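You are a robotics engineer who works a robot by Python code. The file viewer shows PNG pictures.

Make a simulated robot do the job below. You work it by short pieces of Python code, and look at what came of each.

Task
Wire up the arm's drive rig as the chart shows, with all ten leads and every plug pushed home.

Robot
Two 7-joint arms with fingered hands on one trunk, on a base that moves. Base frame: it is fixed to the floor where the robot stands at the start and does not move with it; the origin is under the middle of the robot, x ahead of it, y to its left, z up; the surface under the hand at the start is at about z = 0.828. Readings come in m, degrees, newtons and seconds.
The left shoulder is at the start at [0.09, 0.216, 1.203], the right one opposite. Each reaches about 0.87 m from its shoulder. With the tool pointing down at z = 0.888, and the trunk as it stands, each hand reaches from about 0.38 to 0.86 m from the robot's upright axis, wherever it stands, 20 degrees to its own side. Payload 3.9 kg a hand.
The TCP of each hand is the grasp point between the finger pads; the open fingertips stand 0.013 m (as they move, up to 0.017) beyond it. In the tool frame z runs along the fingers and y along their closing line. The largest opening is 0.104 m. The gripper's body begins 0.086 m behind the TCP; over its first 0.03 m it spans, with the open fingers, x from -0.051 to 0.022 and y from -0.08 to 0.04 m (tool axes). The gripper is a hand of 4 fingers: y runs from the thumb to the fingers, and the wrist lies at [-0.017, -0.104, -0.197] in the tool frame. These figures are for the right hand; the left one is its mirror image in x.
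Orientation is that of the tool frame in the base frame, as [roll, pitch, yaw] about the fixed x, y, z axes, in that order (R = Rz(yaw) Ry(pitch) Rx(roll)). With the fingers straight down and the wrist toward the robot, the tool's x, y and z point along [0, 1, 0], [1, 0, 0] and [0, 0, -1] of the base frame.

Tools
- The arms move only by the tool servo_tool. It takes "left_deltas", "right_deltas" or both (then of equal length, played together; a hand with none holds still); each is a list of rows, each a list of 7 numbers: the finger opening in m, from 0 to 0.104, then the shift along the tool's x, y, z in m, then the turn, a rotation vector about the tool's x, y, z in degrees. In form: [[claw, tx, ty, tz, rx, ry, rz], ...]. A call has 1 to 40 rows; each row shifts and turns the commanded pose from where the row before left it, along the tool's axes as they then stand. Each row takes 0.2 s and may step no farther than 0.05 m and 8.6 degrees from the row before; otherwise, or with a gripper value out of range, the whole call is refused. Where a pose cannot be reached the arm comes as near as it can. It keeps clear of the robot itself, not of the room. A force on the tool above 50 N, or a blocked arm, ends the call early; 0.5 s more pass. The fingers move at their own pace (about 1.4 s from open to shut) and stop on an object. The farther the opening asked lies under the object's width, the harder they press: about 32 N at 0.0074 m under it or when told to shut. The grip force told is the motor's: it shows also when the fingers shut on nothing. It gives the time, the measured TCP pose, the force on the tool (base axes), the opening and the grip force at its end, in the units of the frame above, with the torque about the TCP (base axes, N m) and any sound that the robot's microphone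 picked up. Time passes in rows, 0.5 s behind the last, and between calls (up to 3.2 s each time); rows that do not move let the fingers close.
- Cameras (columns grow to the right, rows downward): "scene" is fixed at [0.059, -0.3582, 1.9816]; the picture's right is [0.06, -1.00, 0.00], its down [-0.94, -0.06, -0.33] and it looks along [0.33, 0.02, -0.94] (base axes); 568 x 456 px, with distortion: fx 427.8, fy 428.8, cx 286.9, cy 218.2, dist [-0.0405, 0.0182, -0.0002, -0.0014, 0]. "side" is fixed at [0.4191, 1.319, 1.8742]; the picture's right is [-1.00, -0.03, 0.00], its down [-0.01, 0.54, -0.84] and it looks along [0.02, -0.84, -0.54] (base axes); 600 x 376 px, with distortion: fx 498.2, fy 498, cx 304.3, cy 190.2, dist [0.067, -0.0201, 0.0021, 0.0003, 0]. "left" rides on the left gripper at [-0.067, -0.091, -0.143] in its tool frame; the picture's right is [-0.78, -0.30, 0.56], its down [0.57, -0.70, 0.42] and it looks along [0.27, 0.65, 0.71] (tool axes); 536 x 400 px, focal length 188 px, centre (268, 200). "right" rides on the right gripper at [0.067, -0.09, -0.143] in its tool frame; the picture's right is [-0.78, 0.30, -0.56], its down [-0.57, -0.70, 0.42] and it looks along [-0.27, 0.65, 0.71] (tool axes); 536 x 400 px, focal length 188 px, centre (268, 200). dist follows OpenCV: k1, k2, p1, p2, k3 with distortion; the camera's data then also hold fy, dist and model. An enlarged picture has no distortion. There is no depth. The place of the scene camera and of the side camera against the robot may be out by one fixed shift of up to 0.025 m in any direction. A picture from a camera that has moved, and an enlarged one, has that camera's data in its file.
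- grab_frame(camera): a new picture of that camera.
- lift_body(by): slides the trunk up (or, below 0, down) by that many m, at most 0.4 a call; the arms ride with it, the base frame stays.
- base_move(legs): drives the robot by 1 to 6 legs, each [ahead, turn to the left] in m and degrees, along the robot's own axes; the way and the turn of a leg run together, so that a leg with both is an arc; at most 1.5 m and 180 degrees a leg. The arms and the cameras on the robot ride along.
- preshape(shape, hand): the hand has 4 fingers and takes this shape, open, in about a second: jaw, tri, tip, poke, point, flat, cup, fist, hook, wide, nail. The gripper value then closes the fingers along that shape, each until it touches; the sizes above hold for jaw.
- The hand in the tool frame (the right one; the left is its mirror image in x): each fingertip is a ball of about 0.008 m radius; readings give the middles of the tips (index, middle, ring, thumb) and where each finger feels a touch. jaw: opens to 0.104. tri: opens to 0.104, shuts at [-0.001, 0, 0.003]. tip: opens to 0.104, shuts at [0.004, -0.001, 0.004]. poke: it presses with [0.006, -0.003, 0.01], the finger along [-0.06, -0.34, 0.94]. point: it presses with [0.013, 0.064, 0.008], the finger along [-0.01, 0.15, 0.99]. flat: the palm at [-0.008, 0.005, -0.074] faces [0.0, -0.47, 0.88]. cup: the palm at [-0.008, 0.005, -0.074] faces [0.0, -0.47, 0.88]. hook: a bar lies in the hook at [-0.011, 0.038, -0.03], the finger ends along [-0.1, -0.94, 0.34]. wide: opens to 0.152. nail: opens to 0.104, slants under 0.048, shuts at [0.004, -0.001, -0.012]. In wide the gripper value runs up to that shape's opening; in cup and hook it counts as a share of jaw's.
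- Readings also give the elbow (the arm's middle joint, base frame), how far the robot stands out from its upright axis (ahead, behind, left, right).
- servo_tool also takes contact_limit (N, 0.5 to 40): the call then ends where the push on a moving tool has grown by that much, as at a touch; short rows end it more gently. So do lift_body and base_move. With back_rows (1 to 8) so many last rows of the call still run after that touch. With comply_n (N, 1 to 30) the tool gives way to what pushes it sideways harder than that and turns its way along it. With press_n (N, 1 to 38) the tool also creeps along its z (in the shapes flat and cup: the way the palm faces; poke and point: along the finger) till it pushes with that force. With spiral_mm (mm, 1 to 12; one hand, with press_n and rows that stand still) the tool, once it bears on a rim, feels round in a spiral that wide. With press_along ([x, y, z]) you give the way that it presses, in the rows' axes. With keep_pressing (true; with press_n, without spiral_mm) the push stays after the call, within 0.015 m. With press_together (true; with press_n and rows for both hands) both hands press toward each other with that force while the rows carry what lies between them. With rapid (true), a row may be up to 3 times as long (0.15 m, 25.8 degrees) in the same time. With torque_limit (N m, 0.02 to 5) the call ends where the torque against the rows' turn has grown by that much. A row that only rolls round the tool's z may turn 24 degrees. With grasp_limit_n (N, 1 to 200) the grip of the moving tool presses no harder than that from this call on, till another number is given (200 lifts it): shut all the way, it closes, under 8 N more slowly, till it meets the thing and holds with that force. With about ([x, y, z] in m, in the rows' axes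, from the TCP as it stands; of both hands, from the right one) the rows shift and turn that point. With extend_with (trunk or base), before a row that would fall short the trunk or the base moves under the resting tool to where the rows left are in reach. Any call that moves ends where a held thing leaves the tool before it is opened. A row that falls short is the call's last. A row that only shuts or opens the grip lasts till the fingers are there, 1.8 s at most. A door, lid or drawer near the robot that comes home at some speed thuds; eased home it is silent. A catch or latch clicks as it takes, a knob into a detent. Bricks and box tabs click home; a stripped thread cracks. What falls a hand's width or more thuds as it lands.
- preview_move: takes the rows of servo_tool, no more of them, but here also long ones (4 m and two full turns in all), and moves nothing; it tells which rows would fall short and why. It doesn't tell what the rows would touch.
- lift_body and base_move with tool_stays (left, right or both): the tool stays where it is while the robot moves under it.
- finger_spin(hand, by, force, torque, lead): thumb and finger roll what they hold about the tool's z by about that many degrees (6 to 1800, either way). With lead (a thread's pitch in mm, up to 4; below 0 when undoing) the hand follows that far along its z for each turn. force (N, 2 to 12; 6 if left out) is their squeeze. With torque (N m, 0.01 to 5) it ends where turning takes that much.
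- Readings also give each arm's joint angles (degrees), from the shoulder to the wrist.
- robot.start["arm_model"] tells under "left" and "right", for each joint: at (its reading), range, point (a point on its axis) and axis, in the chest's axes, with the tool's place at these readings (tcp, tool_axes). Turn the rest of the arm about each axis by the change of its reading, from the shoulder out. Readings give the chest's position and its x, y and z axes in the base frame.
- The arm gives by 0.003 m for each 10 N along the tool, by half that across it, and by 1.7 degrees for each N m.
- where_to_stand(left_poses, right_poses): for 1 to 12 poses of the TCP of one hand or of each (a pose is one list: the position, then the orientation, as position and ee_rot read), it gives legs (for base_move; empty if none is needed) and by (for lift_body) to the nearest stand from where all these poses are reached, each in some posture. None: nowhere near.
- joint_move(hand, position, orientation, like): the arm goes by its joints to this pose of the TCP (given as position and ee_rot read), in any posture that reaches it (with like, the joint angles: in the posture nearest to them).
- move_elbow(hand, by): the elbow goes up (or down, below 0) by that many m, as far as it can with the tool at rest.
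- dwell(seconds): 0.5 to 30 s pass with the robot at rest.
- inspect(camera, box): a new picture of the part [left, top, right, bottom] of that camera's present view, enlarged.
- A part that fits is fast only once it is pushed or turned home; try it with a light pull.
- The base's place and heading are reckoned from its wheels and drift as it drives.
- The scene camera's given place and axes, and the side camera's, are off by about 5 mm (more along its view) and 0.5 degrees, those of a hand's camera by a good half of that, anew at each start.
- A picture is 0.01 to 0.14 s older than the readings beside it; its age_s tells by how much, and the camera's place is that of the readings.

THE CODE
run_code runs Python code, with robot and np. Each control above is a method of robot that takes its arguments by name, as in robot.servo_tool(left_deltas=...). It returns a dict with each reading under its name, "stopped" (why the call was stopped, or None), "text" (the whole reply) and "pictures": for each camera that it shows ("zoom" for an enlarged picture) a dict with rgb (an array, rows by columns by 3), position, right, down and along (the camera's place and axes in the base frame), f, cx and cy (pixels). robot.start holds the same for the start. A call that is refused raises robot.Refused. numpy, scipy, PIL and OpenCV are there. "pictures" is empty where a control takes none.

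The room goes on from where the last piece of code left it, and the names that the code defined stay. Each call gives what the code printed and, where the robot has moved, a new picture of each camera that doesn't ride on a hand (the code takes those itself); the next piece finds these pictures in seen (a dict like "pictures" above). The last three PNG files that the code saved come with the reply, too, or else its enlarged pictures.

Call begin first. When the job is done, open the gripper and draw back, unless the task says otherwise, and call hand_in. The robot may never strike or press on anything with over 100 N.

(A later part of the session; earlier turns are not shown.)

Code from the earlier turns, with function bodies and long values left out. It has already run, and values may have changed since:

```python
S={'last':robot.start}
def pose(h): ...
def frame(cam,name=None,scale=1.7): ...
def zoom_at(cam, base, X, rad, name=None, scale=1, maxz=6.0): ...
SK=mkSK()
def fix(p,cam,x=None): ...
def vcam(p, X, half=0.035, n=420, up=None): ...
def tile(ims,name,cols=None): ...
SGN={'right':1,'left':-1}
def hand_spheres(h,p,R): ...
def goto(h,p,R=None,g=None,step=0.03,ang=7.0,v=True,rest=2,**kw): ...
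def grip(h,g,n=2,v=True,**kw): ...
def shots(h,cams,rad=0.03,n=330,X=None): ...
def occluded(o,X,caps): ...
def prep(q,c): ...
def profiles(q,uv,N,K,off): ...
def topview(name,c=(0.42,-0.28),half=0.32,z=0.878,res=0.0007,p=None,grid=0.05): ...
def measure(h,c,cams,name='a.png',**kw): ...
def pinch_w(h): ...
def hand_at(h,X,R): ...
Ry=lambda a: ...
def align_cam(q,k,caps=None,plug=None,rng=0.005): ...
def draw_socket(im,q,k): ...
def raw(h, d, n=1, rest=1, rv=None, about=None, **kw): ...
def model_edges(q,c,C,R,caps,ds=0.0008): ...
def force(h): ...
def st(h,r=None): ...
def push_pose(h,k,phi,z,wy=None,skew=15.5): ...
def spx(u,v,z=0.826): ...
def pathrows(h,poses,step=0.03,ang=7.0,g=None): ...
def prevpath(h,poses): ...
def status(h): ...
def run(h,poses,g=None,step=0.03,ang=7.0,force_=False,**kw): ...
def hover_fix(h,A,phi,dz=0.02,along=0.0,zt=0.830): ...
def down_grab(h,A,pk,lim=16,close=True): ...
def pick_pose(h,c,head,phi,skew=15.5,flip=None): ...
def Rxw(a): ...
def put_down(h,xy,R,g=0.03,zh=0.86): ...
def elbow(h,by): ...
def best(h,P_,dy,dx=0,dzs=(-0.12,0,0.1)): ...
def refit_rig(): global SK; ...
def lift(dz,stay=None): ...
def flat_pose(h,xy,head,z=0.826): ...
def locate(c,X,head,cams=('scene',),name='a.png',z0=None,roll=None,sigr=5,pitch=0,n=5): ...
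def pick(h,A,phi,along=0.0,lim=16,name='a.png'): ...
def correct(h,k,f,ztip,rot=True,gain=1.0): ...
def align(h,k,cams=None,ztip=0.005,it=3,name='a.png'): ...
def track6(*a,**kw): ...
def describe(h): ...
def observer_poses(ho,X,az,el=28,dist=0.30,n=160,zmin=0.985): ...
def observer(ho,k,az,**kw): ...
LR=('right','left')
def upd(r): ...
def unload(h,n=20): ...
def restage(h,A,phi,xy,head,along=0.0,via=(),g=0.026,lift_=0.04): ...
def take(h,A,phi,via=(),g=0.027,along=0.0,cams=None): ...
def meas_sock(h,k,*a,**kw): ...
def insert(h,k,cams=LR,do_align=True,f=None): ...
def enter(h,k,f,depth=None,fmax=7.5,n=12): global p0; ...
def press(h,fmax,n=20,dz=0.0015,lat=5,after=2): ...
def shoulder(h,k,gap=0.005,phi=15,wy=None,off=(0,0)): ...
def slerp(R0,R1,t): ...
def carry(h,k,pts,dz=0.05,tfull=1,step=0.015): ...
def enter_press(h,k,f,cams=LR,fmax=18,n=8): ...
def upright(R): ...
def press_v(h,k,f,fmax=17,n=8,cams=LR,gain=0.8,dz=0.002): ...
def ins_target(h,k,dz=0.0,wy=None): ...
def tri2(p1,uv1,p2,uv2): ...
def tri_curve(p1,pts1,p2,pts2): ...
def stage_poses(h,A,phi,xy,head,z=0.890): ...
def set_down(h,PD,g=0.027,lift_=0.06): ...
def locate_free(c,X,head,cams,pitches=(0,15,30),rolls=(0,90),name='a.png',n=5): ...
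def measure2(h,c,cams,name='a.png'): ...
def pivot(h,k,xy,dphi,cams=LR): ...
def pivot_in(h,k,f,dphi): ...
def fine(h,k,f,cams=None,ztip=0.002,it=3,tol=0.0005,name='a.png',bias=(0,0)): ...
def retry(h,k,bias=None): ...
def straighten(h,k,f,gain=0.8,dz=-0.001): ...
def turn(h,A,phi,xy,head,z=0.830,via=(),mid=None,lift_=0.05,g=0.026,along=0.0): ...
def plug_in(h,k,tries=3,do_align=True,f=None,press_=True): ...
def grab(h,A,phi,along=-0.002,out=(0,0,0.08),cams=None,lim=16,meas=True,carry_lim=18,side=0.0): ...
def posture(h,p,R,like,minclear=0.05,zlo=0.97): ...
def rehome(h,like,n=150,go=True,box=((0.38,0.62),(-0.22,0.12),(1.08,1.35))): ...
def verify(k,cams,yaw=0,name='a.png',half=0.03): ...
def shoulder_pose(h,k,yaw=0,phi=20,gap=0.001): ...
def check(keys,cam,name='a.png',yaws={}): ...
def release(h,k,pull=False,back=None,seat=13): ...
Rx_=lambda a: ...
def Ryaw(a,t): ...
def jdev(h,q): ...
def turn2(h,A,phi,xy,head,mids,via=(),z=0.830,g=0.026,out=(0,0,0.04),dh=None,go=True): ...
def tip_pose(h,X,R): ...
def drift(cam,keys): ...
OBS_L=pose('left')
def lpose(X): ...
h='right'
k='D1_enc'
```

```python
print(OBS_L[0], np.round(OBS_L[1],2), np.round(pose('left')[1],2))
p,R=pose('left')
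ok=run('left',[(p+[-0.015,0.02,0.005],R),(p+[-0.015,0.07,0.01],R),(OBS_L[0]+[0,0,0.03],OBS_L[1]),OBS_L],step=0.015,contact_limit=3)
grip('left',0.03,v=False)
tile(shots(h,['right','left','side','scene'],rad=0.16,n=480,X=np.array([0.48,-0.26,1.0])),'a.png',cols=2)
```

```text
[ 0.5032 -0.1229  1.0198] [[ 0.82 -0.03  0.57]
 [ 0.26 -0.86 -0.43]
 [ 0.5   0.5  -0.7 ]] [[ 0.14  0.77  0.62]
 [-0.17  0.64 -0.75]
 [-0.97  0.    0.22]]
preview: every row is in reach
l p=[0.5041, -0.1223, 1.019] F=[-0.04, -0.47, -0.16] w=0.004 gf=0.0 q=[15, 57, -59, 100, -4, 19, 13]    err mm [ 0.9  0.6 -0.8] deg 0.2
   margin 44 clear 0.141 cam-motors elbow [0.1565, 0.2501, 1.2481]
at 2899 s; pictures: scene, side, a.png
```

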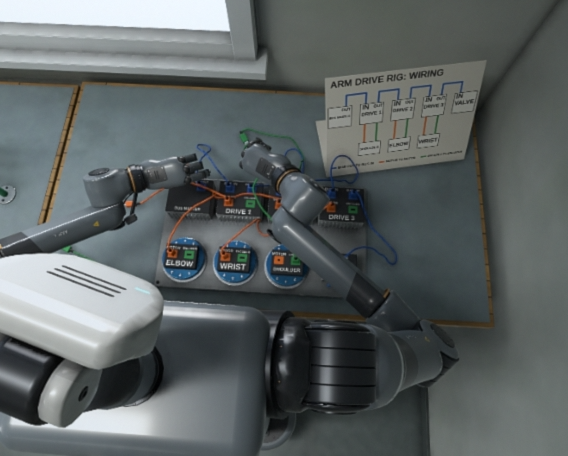

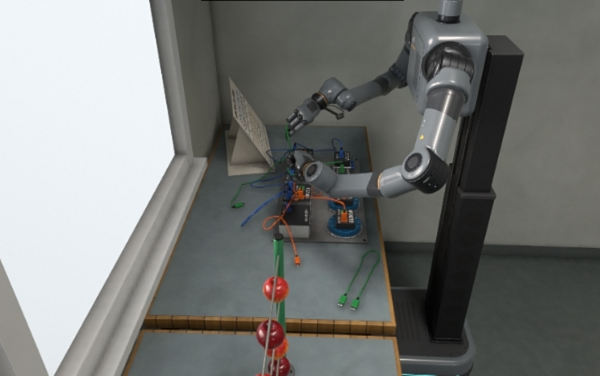

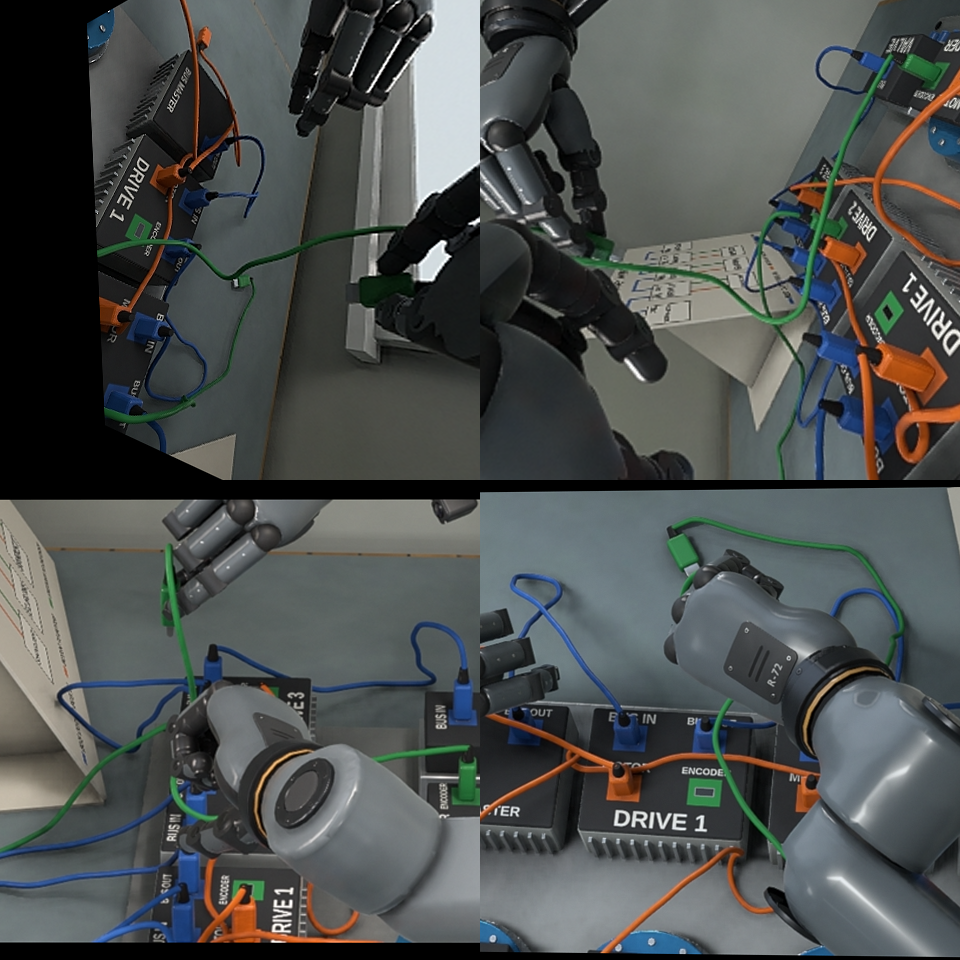

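```python
I=ins_target(h,k,0.028); p,R=pose(h)
print(I[0])
ok=run(h,[(np.array([0.505,-0.265,1.0]),slerp(R,I[1],0.7))],step=0.02)
tile(shots(h,['right','left','side','scene'],rad=0.14,n=480,X=np.array([0.48,-0.26,0.96])),'a.png',cols=2)
```

```text
[ 0.4693 -0.2418  0.9289]
preview: every row is in reach
r p=[0.505, -0.2657, 1.0012] F=[-0.04, 0.2, -0.42] w=0.0072 gf=7.6 q=[-6, 30, -41, 109, -1, -16, -22]   [' [[0.0056, 0.009, 0.004], -, -, [-0.0012, -0.0074, 0.0041]]'] err mm [ 0.  -0.7  1.2] deg 0.3
   margin 34 clear 0.126 cam-motors elbow [0.0475, -0.5546, 1.1593]
at 2901 s; pictures: scene, side, a.png
```

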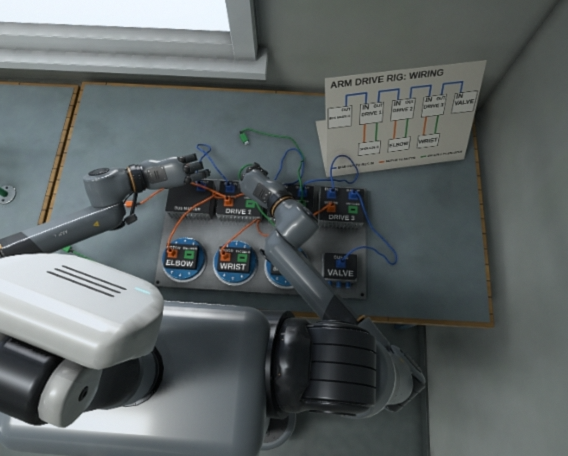

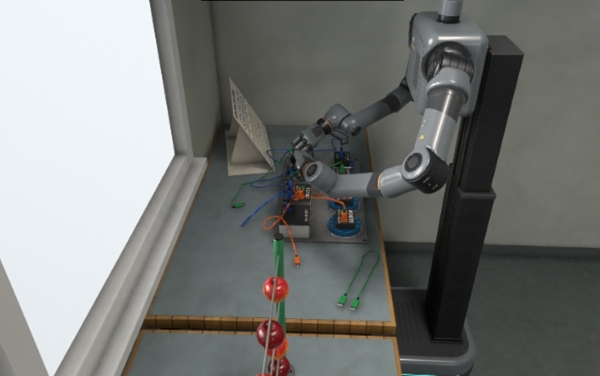

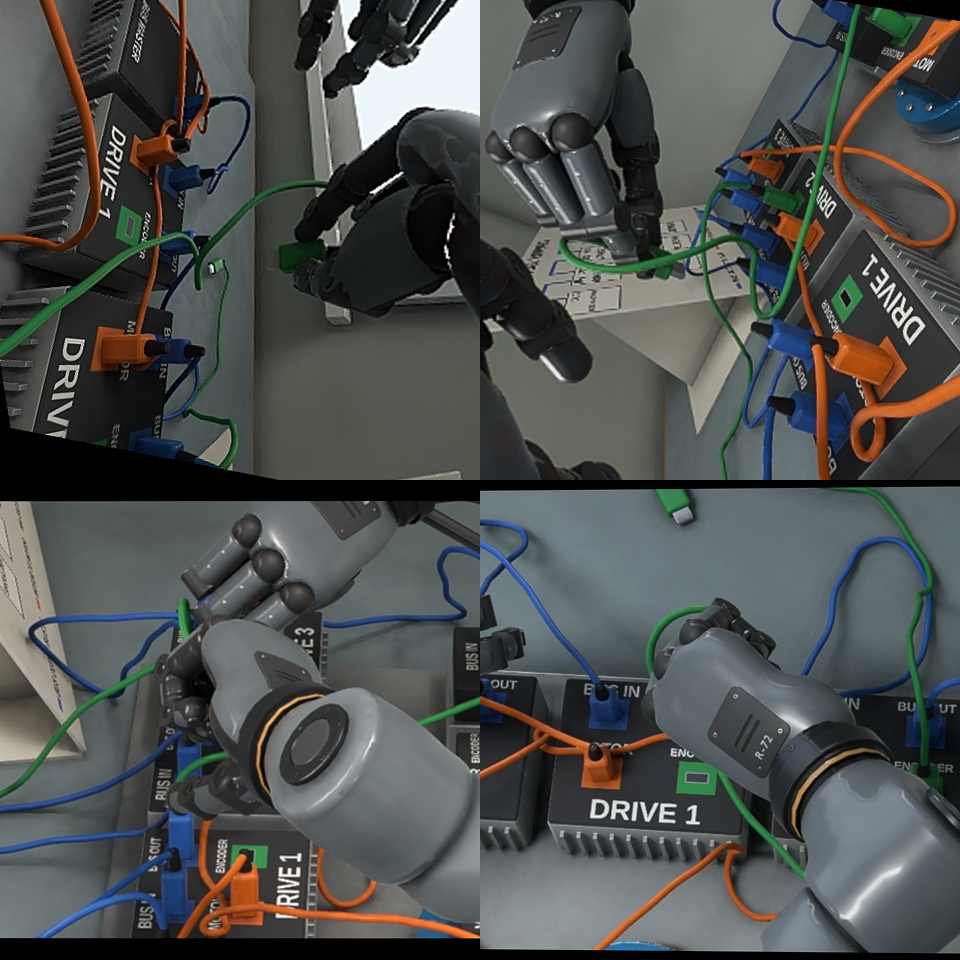

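```python
I=ins_target(h,k,0.075)
ok=run(h,[(I[0]+[0,0.003,0],I[1])],step=0.02)
I=ins_target(h,k,0.04)
goto(h,I[0]+[0,0.003,0],I[1],step=0.01,contact_limit=3)
f=measure(h,'g',('right','left'),'b.png',n=12,jr=8,sigr=15)
for s in hand_spheres(h,*ins_target(h,k)): print(np.round(s[0],3),s[1],s[2])
tile(shots(h,['right','left'],rad=0.08,n=600,X=np.array([0.475,-0.245,0.92])),'a.png',cols=2)
```

```text
preview: every row is in reach
r p=[0.4714, -0.241, 0.9738] F=[0.17, -0.14, -0.47] w=0.0072 gf=8.2 q=[-13, 23, -41, 107, -8, -13, -25]   [' [[0.0065, 0.0089, 0.004], -, -, [-0.0007, -0.0079, 0.0038]]'] err mm [ 2.1 -2.2 -2.1] deg 0.3
   margin 36 clear 0.101 cam-motors elbow [0.0142, -0.5127, 1.1456]
r p=[0.468, -0.2372, 0.9425] F=[-0.09, -0.27, -0.4] w=0.0072 gf=8.0 q=[-14, 20, -41, 101, -9, -8, -26]   [' [[0.0064, 0.009, 0.004], -, -, [-0.0004, -0.0085, 0.0043]]'] err mm [-1.3  1.6  1.6] deg 0.2
phi 44.3 slew -8.1 pinch [-4.1  0.7  5.5] | axis [ 0.018  0.003 -1.   ] width [ 0.01  -1.    -0.003] tip [ 0.474  -0.2349  0.9093]
[ 0.355 -0.309  0.994] 0.04 wrist
[ 0.296 -0.292  0.931] 0.022 cam
[ 0.392 -0.267  0.981] 0.035 palm
[ 0.419 -0.231  0.98 ] 0.03 palm
at 2904 s; pictures: scene, side, b.png, a.png
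```

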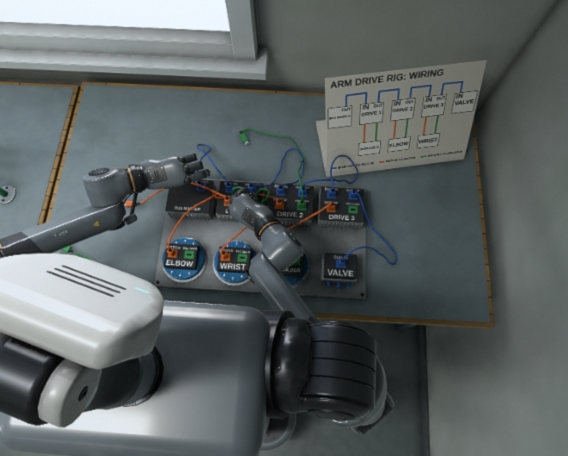

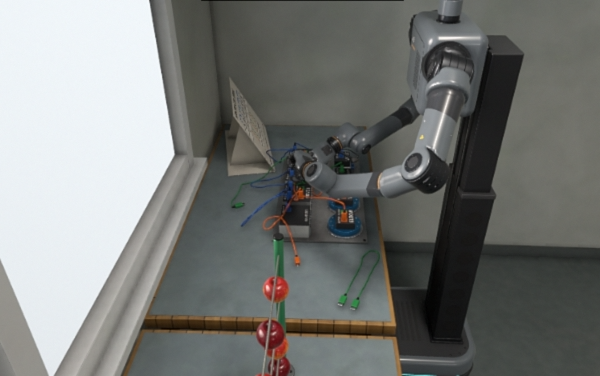

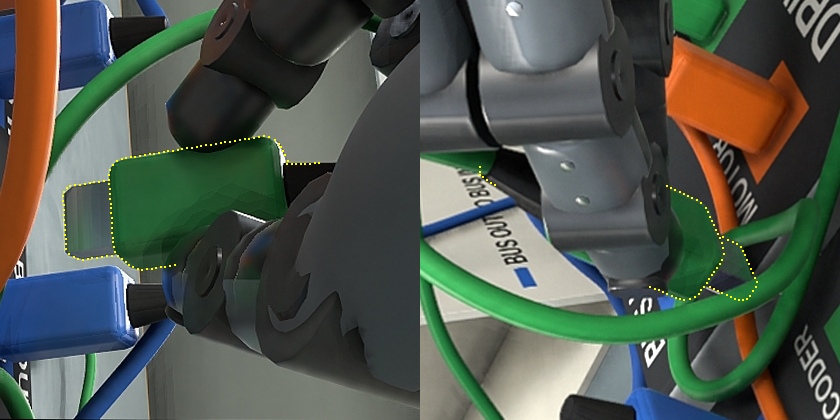

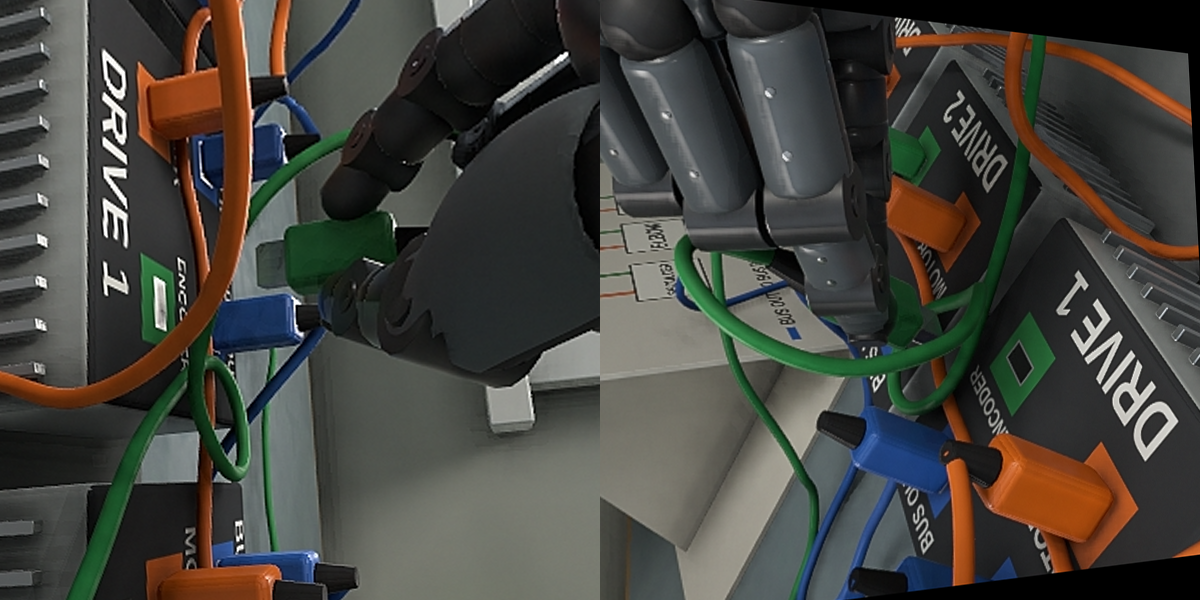

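```python
def vq(cam,X,rad,n=600,up_=None):
    z=zoom_at(cam,fix(frame(cam),cam),X,rad); return vcam(fix(z,cam),X,rad,n,up=up_)
X0=np.array([0.475,-0.245,0.91])
qr=vq('right',X0,0.06,700,np.array([0,0,1.])); ql=vq('left',X0,0.06,700,np.array([0,0,1.]))
tile([qr['rgb'],ql['rgb']],'a.png',cols=2)
print(qr['position'],ql['position'])
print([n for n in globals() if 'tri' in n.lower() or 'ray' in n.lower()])
```

```text
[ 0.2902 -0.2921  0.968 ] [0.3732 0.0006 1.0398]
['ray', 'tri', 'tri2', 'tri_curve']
at 2904 s; pictures: a.png
```

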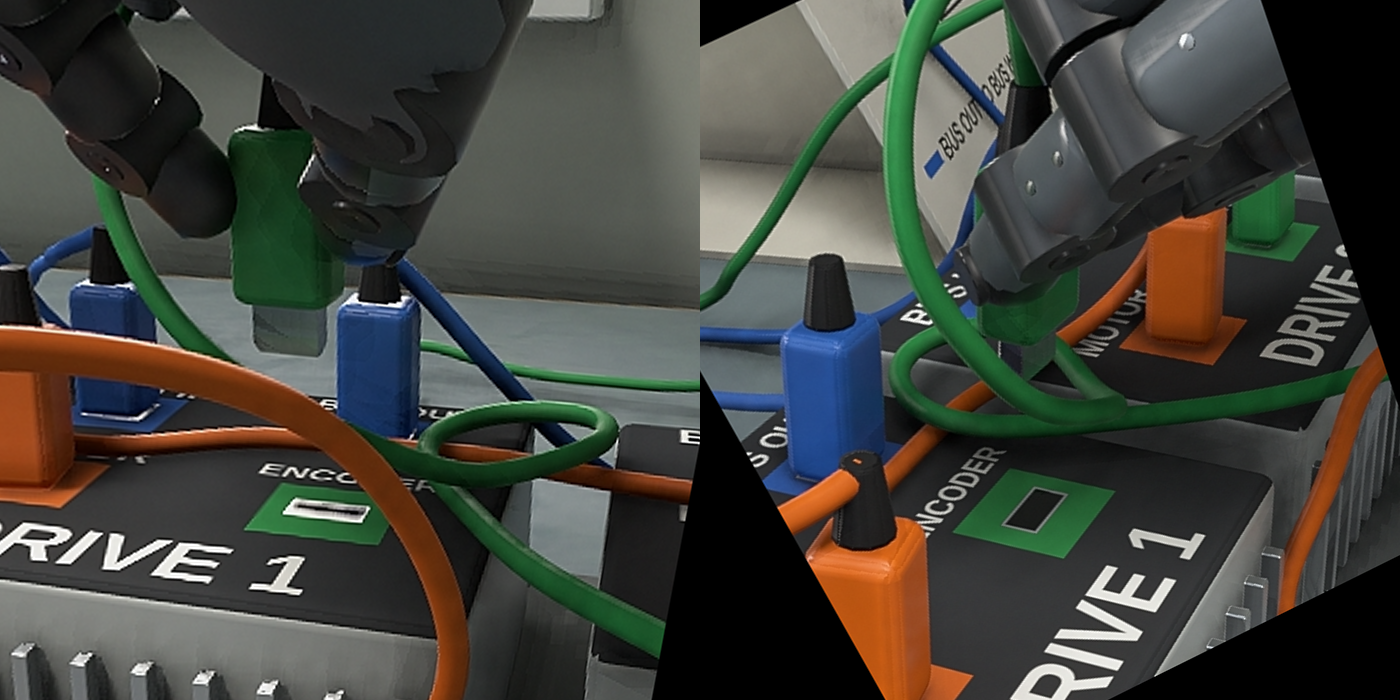

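```python
A_=[(100,175),(120,240),(150,300),(200,345),(260,385),(330,425),(380,450),(430,470),(480,476),(560,462),(608,432)]
B_=[(930,0),(900,100),(900,200),(925,280),(965,345),(1010,390),(1050,410),(1090,412),(1120,405)]
try: print(tri_curve(qr,A_,ql,B_))
except Exception as e: print(e)
print(SK[k])
```

```text
(100, 175) [ 0.389 -0.243  0.952] 0.2
(120, 240) [ 0.388 -0.245  0.946] 0.2
(150, 300) [ 0.386 -0.249  0.941] 0.0
(200, 345) [ 0.386 -0.254  0.937] 0.1
(260, 385) [ 0.385 -0.259  0.934] 0.2
(330, 425) [ 0.385 -0.266  0.931] 0.2
(380, 450) [ 0.386 -0.271  0.929] 0.3
(430, 470) [ 0.386 -0.275  0.927] 0.1
(480, 476) [ 0.387 -0.28   0.927] 0.1
(560, 462) [ 0.389 -0.286  0.928] 0.3
(608, 432) [ 0.391 -0.29   0.93 ] 0.1
None
[ 0.4741 -0.2408  0.878 ]
at 2904 s; pictures: none, as the robot has not moved
```

```python
B2=[(u-700,v) for u,v in B_]
tri_curve(qr,A_,ql,B2)
print()
tri_curve(qr,[(600,415),(540,408),(470,418),(430,445),(445,495),(520,560),(600,610),(660,640)],ql,[(u-700,v) for u,v in [(1120,405),(1090,375),(1060,345),(950,335),(910,350),(898,385),(930,415),(1000,425),(1100,420),(1250,398),(1380,378)]])
```

```text
(100, 175) [ 0.474 -0.201  0.938] 0.0
(120, 240) [ 0.471 -0.205  0.928] 0.1
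(150, 300) [ 0.467 -0.212  0.919] 0.0
(200, 345) [ 0.466 -0.221  0.912] 0.1
(260, 385) [ 0.463 -0.233  0.906] 0.0
(330, 425) [ 0.462 -0.245  0.901] 0.8
(380, 450) [ 0.465 -0.253  0.897] 1.1
(430, 470) [ 0.468 -0.261  0.893] 0.6
(480, 476) [ 0.483 -0.267  0.886] 0.0
(560, 462) [ 0.5   -0.28   0.883] 0.2
(608, 432) [ 0.512 -0.288  0.885] 0.1

(600, 415) [ 0.514 -0.287  0.888] 0.6
(540, 408) [ 0.518 -0.274  0.887] 0.0
(470, 418) [ 0.479 -0.266  0.898] 0.1
(430, 445) [ 0.493 -0.256  0.886] 0.0
(445, 495) [ 0.459 -0.265  0.892] 0.0
(520, 560) [ 0.434 -0.279  0.895] 0.0
(600, 610) [ 0.428 -0.29   0.892] 0.0
(660, 640) [ 0.429 -0.298  0.888] 0.1
at 2904 s; pictures: none, as the robot has not moved
```

```python
I=ins_target(h,k,0.032); goto(h,I[0]+[0.004,0,0],I[1],step=0.006,contact_limit=3,v=False)
I=ins_target(h,k,0.02); goto(h,I[0]+[0.002,0,0],I[1],step=0.006,contact_limit=3)
f=meas_sock(h,k,LR,'b.png',jr=5)
X0=np.array([0.475,-0.245,0.9])
qr=vq('right',X0,0.06,700,np.array([0,0,1.])); ql=vq('left',X0,0.06,700,np.array([0,0,1.]))
tile([qr['rgb'],ql['rgb']],'a.png',cols=2)
```

```text
r p=[0.4711, -0.2415, 0.9235] F=[0.39, 0.08, 0.08] w=0.0072 gf=8.1 q=[-13, 18, -40, 97, -9, -6, -26]   [' [[0.0068, 0.0093, 0.004], -, -, [-0.0003, -0.0082, 0.0045]]'] err mm [0.5 1.4 1.2] deg 0.2
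phi 45.1 slew -8.3 pinch [-4.5 -0.1  5.3]  | tip [ 1.9  0.  11. ] tilt [-0.7 -0. ] yaw err 0.1 gap 20.0 sc 78
at 2906 s; pictures: scene, side, b.png, a.png
```

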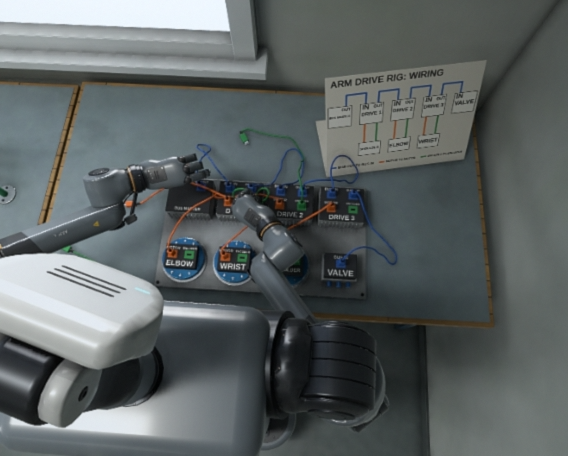

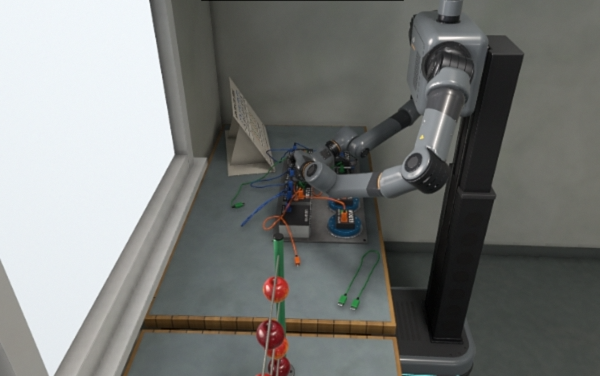

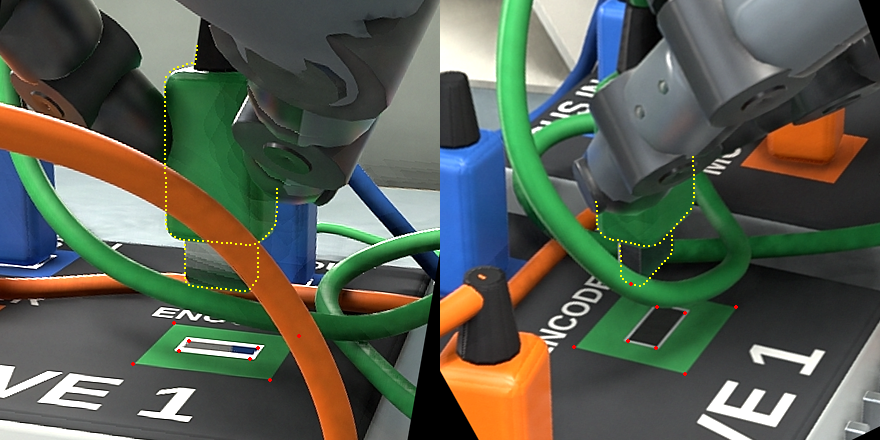

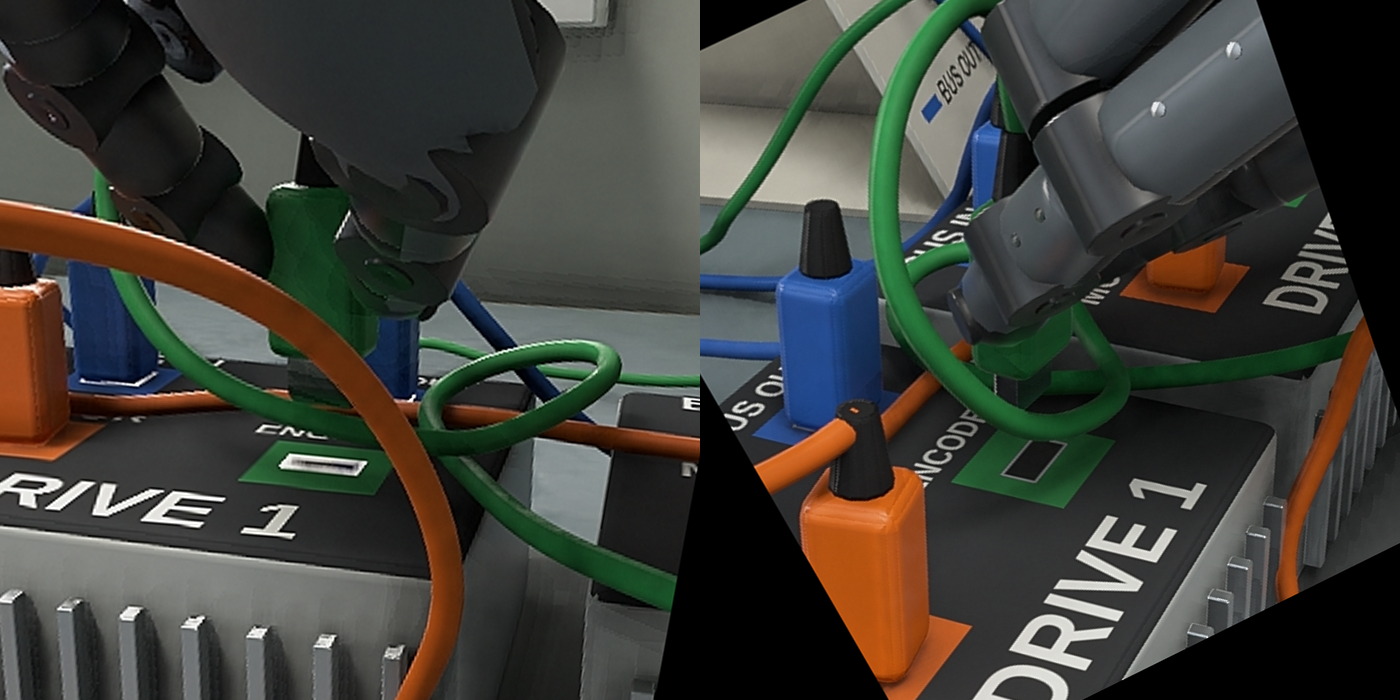

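```python
grip(h,0.0,n=1,grasp_limit_n=15,v=False)
f=meas_sock(h,k,LR,'b.png',jr=3)
f=fine(h,k,f,LR,it=4,bias=(0,0.0003*SGN[h]),name='b.png')
qr=vq('right',X0,0.06,700,np.array([0,0,1.])); ql=vq('left',X0,0.06,700,np.array([0,0,1.]))
tile([qr['rgb'],ql['rgb']],'a.png',cols=2); print(force(h))
```

```text
phi 44.6 slew -9.2 pinch [-4.6 -0.5  5.5]  | tip [ 2.2 -0.8 11.1] tilt [-0.4 -0.9] yaw err 0.3 gap 20.1 sc 79 
phi 44.4 slew -8.7 pinch [-2.5 -0.7  5.8]  | tip [-0.9  0.4  1.6] tilt [-0.1 -0.5] yaw err 0.3 gap 10.6 sc 84 
phi 44.0 slew -8.3 pinch [-2.6 -0.5  6.1]  | tip [-0.3  0.7  1.3] tilt [ 0.4 -0.2] yaw err -1.0 gap 10.3 sc 85 
phi 44.3 slew -9.1 pinch [-2.6 -0.6  4.7]  | tip [ 0.5 -0.7  2. ] tilt [-0.1 -0.9] yaw err -0.7 gap 11.0 sc 82 
phi 44.1 slew -7.2 pinch [-4.3 -0.2  4.2]  | tip [-0.3  1.7  1.7] tilt [0.4 0.9] yaw err -2.3 gap 10.7 sc 84 
[-0.23  0.17  0.  ]
at 2910 s; pictures: scene, side, b.png, a.png
```

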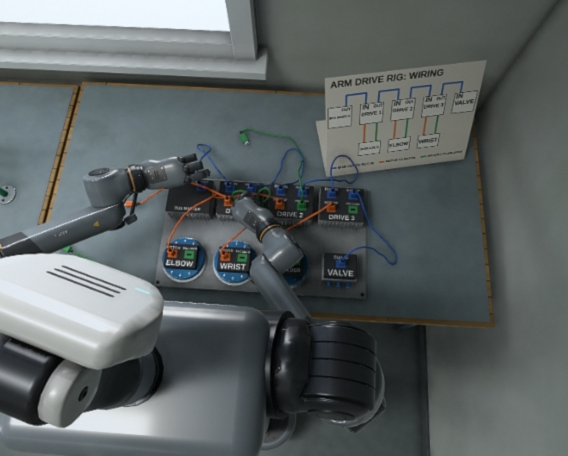

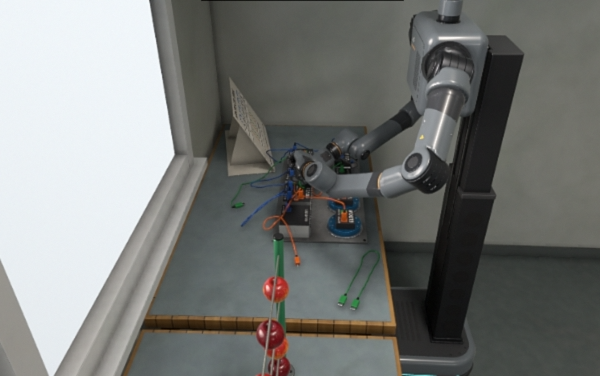

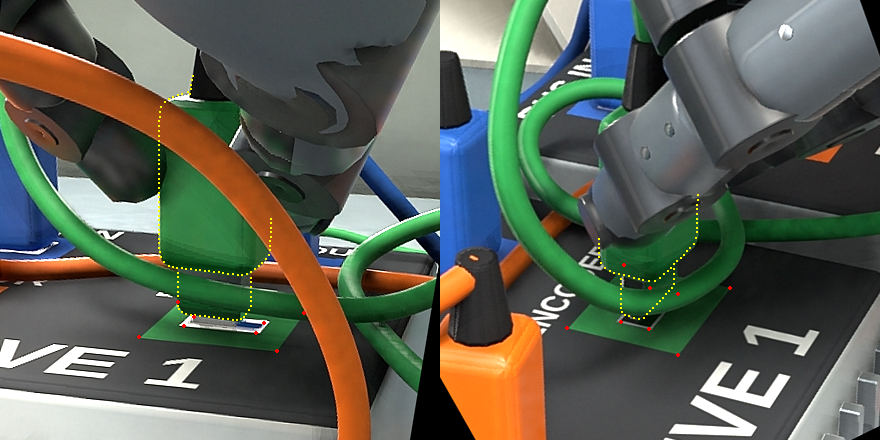

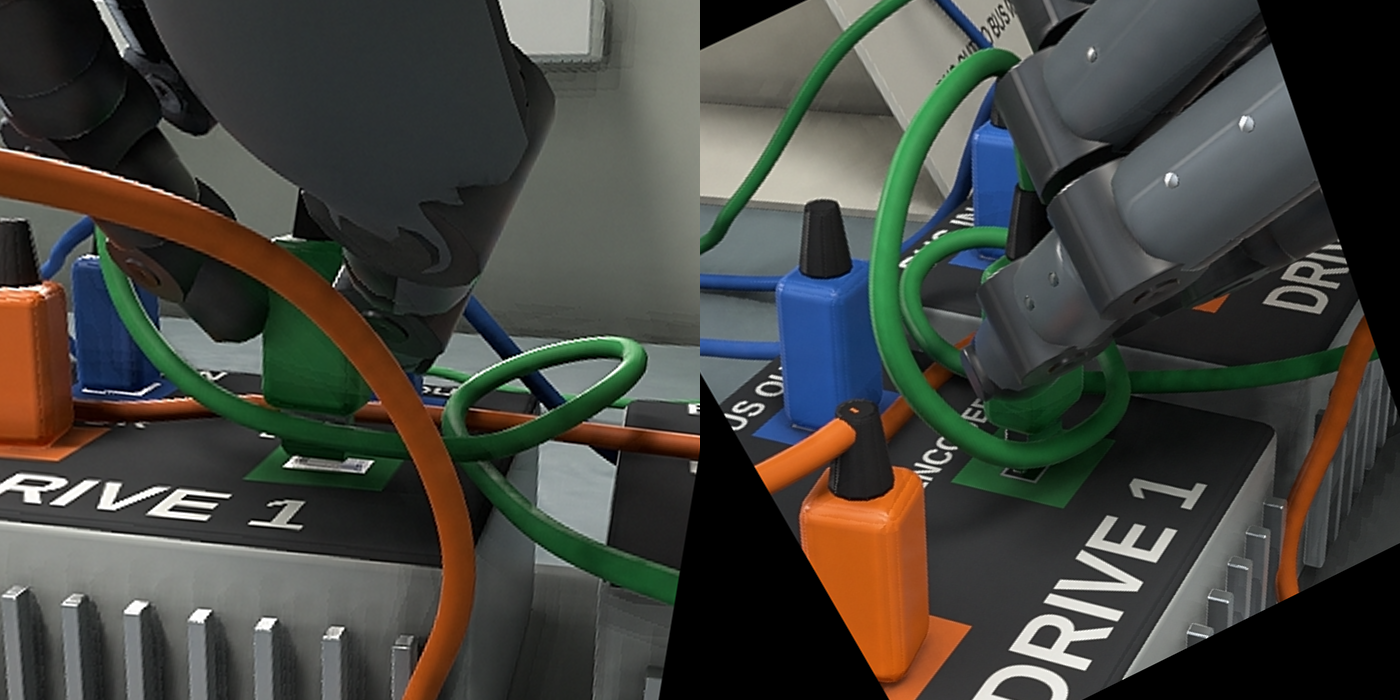

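```python
A_=[(115,280),(150,345),(200,395),(250,420),(300,438),(350,446),(400,448),(450,448),(520,432)]
B2=[(u-700,v) for u,v in [(900,170),(886,270),(900,360),(940,420),(985,448),(1030,452),(1075,442),(1108,410),(1118,375),(1105,348)]]
tri_curve(qr,A_,ql,B2); print(f['sh'], f['c'])
```

```text
(115, 280) [ 0.475 -0.202  0.91 ] 0.0
(150, 345) [ 0.457 -0.216  0.903] 0.0
(200, 395) [ 0.461 -0.224  0.895] 2.4
(250, 420) [ 0.464 -0.231  0.89 ] 2.2
(300, 438) [ 0.475 -0.236  0.884] 0.9
(350, 446) [ 0.485 -0.242  0.879] 0.0
(400, 448) [ 0.495 -0.25   0.877] 0.0
(450, 448) [ 0.469 -0.264  0.886] 0.1
(520, 432) [ 0.516 -0.27   0.875] 0.1
[-0.0004  0.0005 -0.0011] [ 0.4736 -0.2395  0.9037]
at 2910 s; pictures: none, as the robot has not moved
```

```python
f=fine(h,k,f,LR,it=4,bias=(0,0.0003*SGN[h]),name='b.png',tol=0.0007)
f,ok=plug_in(h,k,do_align=False,f=f,press_=False); print(ok)
qr=vq('right',X0,0.06,700,np.array([0,0,1.])); ql=vq('left',X0,0.06,700,np.array([0,0,1.]))
tile([qr['rgb'],ql['rgb']],'a.png',cols=2); print(force(h))
```

```text
phi 44.4 slew -6.5 pinch [-4.6 -1.7  5.1]  | tip [-0.1  0.9  1.5] tilt [0.3 1.7] yaw err -2.6 gap 10.5 sc 81 
enter 0.6:-0.3(-0,-0)t-3 -0.2:0.8(-0,-0)t-3 -0.9:1.4(-1,1)t-3 -2.6:3.0(-1,1)t-4 -4.0:3.6(-1,1)t-4 -5.0:5.4(-2,1)t-5
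phi 44.3 slew -12.9 pinch [-1.   0.6  5.7]  | tip [ 0.3 -0.4 -2.4] tilt [-0.5 -4.5] yaw err -1.8 gap 6.5 sc 59 
straighten F [-1.13  0.46  5.76]
phi 44.0 slew -11.5 pinch [0.8 1.  5.6]  | tip [ 0.1 -0.3 -1.4] tilt [0.4 0.3] yaw err -1.8 gap 7.6 sc 54 
False
[-1.13  0.46  5.76]
at 2917 s; pictures: scene, side, b.png, a.png
```

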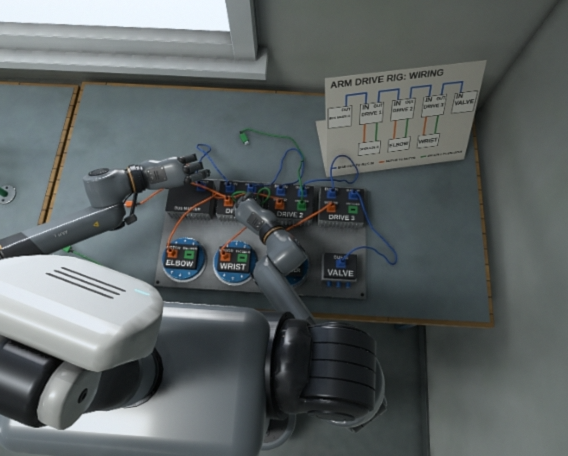

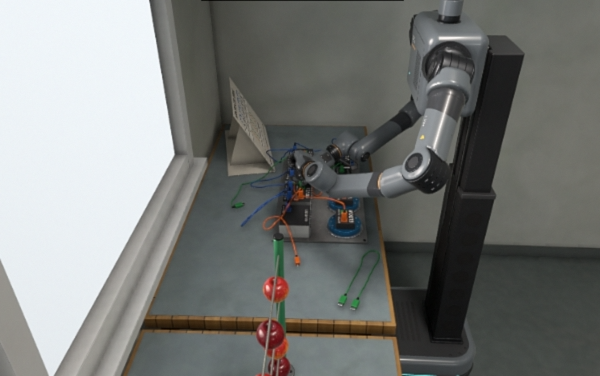

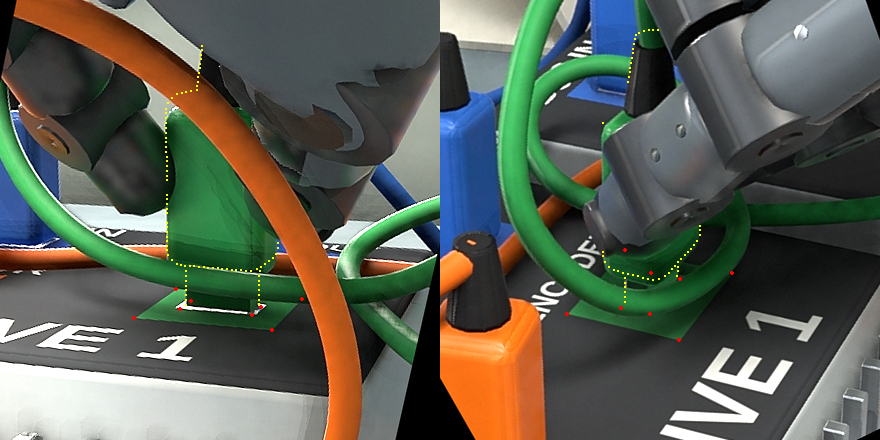

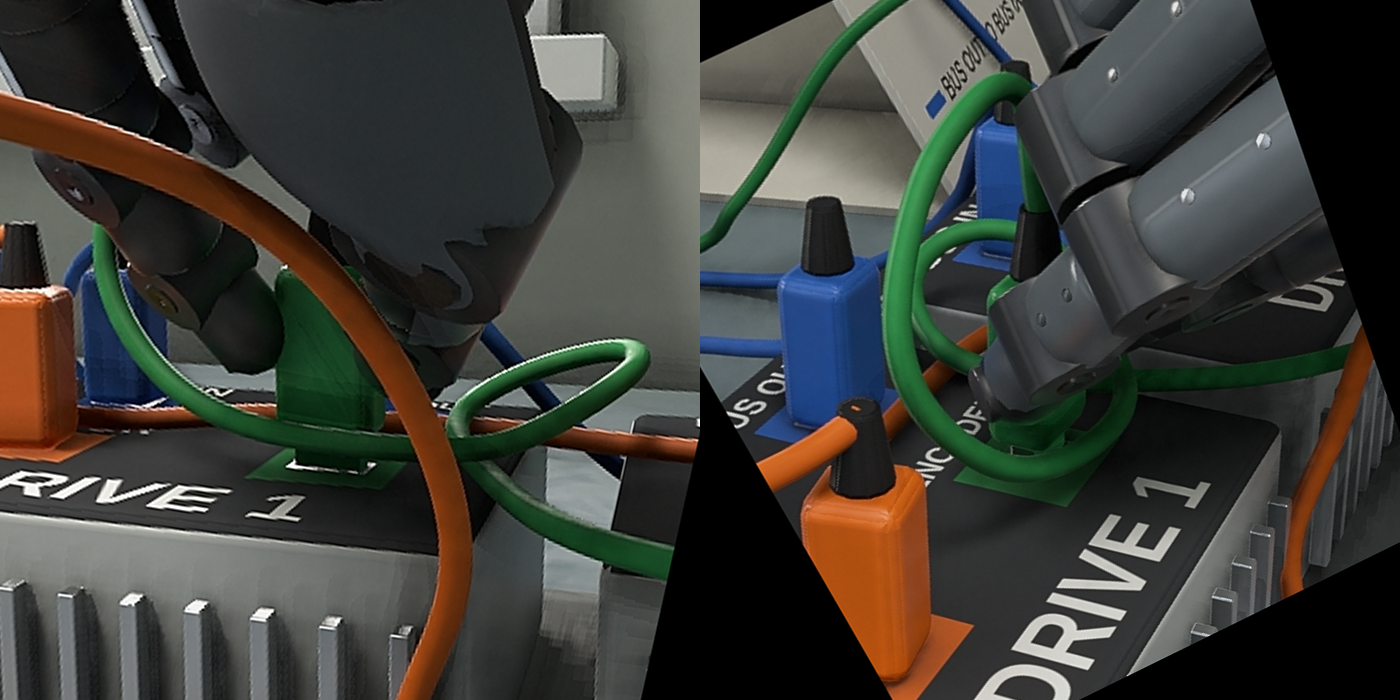

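```python
def look2(X,rad=0.03,n=600,name='a.png',cams=('right','left')):
    tile([vq(c_,X,rad,n,np.array([0,0,1.]))['rgb'] for c_ in cams],name,cols=len(cams))
s=press(h,10,n=4); print(s)
f=meas_sock(h,k,LR,'b.png',jr=4,jp=0.002,n=10); look2(SK[k]+[0,0,0.012])
```

```text
press -0.3:7(-1,0) 0.1:10(-2,-0) 0.3:12(-2,-0)
False
phi 43.9 slew -11.2 pinch [0.4 0.2 4.7]  | tip [-0.7 -0.5 -0.8] tilt [0.8 0.6] yaw err -4.9 gap 8.2 sc 39
at 2919 s; pictures: scene, side, b.png, a.png
```

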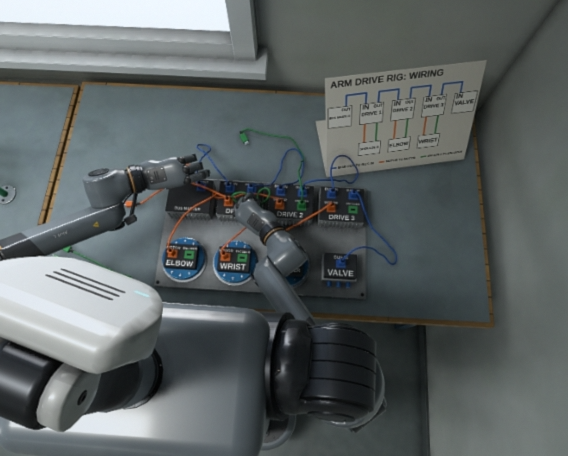

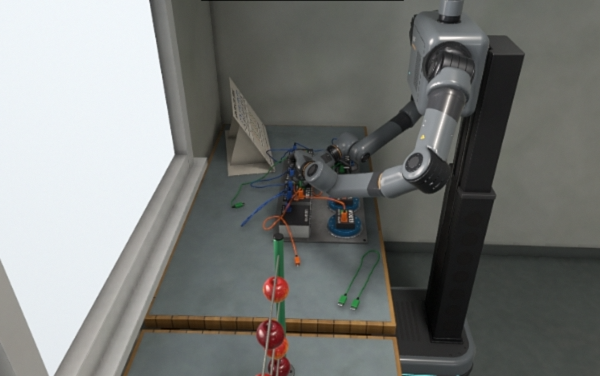

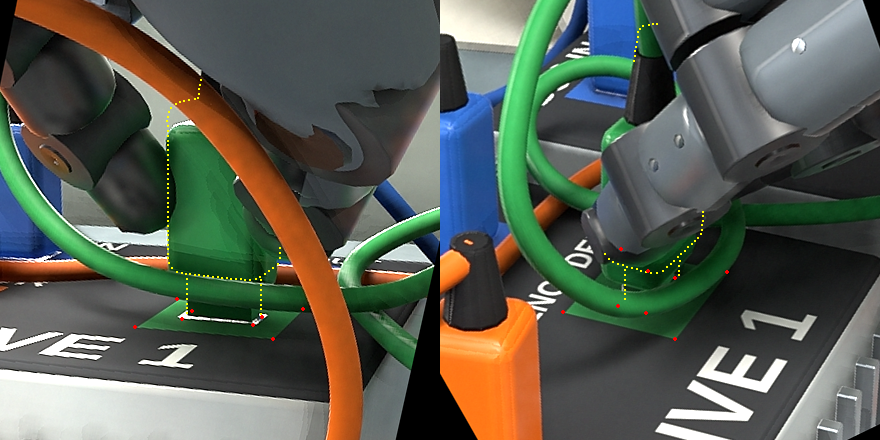

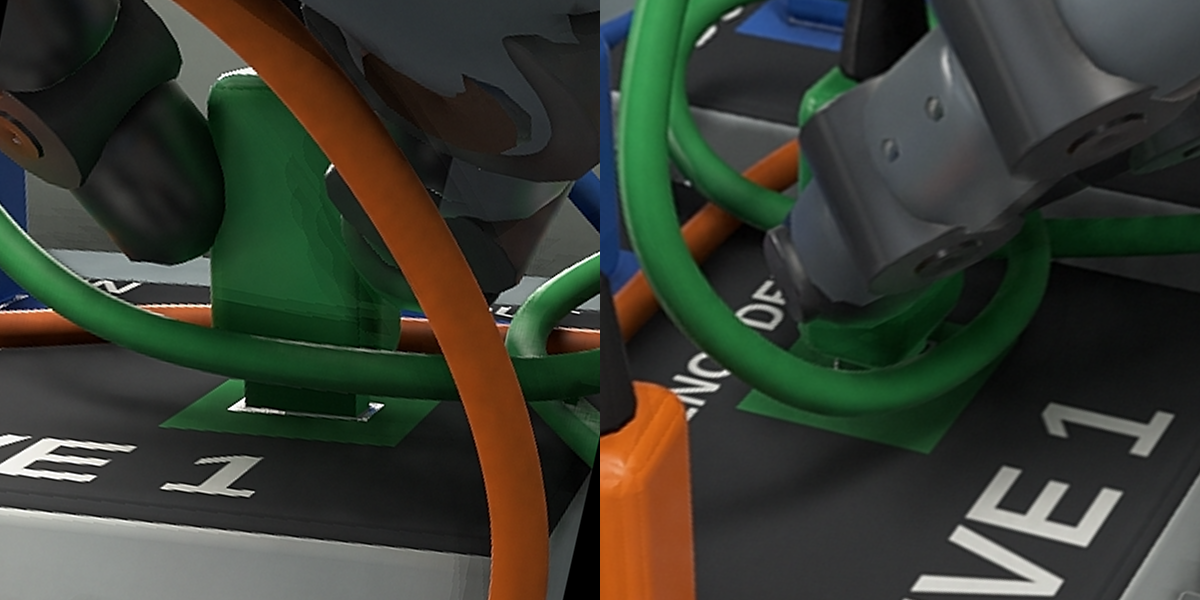

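```python
s=press(h,16.5,n=5); print(s,force(h),S['last']['right_fingertips'])
look2(SK[k]+[0,0,0.012])
```

```text
SOUND 2921.2 ['heard: snap']
press -1.5:13(-2,-1) -4.0:11(-2,0) -5.5:10(-2,2) -5.7:11(-2,2) -6.2:13(-1,0)
True [-1.17  0.49 13.48] [[0.0081, 0.0127, 0.0054], [-0.011, -0.0029, -0.0576], [-0.0298, -0.0037, -0.0647], [-0.0067, -0.0113, 0.0013]]
at 2923 s; pictures: scene, side, a.png
```

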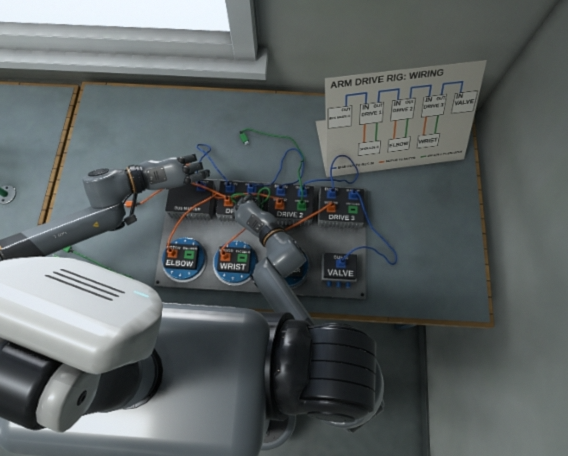

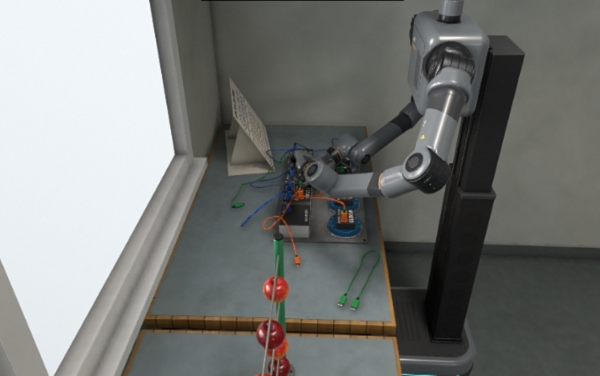

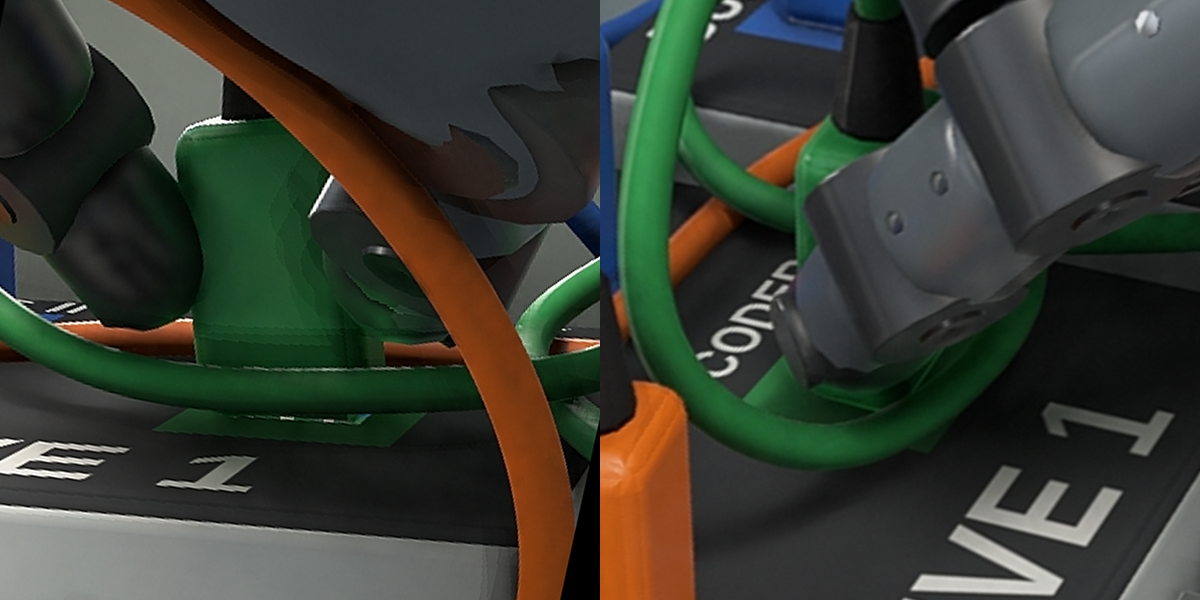

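```python
print(release(h,k,seat=14))
print(check(['D1_enc','D1_mot','D2_mot','D1_in','M_out'],'right','a.png'))
look2(SK[k]+[0,0,0.012],0.05,name='b.png')
```

```text
press -2.3:16(-2,0)
done: 16 None
True
D1_enc ['right'] offset mm [-0.5  0.3  0.3] tilt [5.2 0.3] score 71
D1_mot ['right'] offset mm [-0.8 -0.1 -0.1] tilt [-2.  -0.8] score 56
D2_mot ['right'] offset mm [-0.5  0.6  0.2] tilt [ 3.8 -0.5] score 39
D1_in ['right'] offset mm [-0.3  0.3  0.7] tilt [3.2 0.5] score 69
M_out ['right'] offset mm [-0.  -0.2  0.8] tilt [2.5 3.5] score 55
{'D1_enc': np.float64(0.3438027756492851), 'D1_mot': np.float64(-0.14247902253348987), 'D2_mot': np.float64(0.20384005228958613), 'D1_in': np.float64(0.7319602197245617), 'M_out': np.float64(0.7846055435569849)}
at 2937 s; pictures: scene, side, a.png, b.png
```

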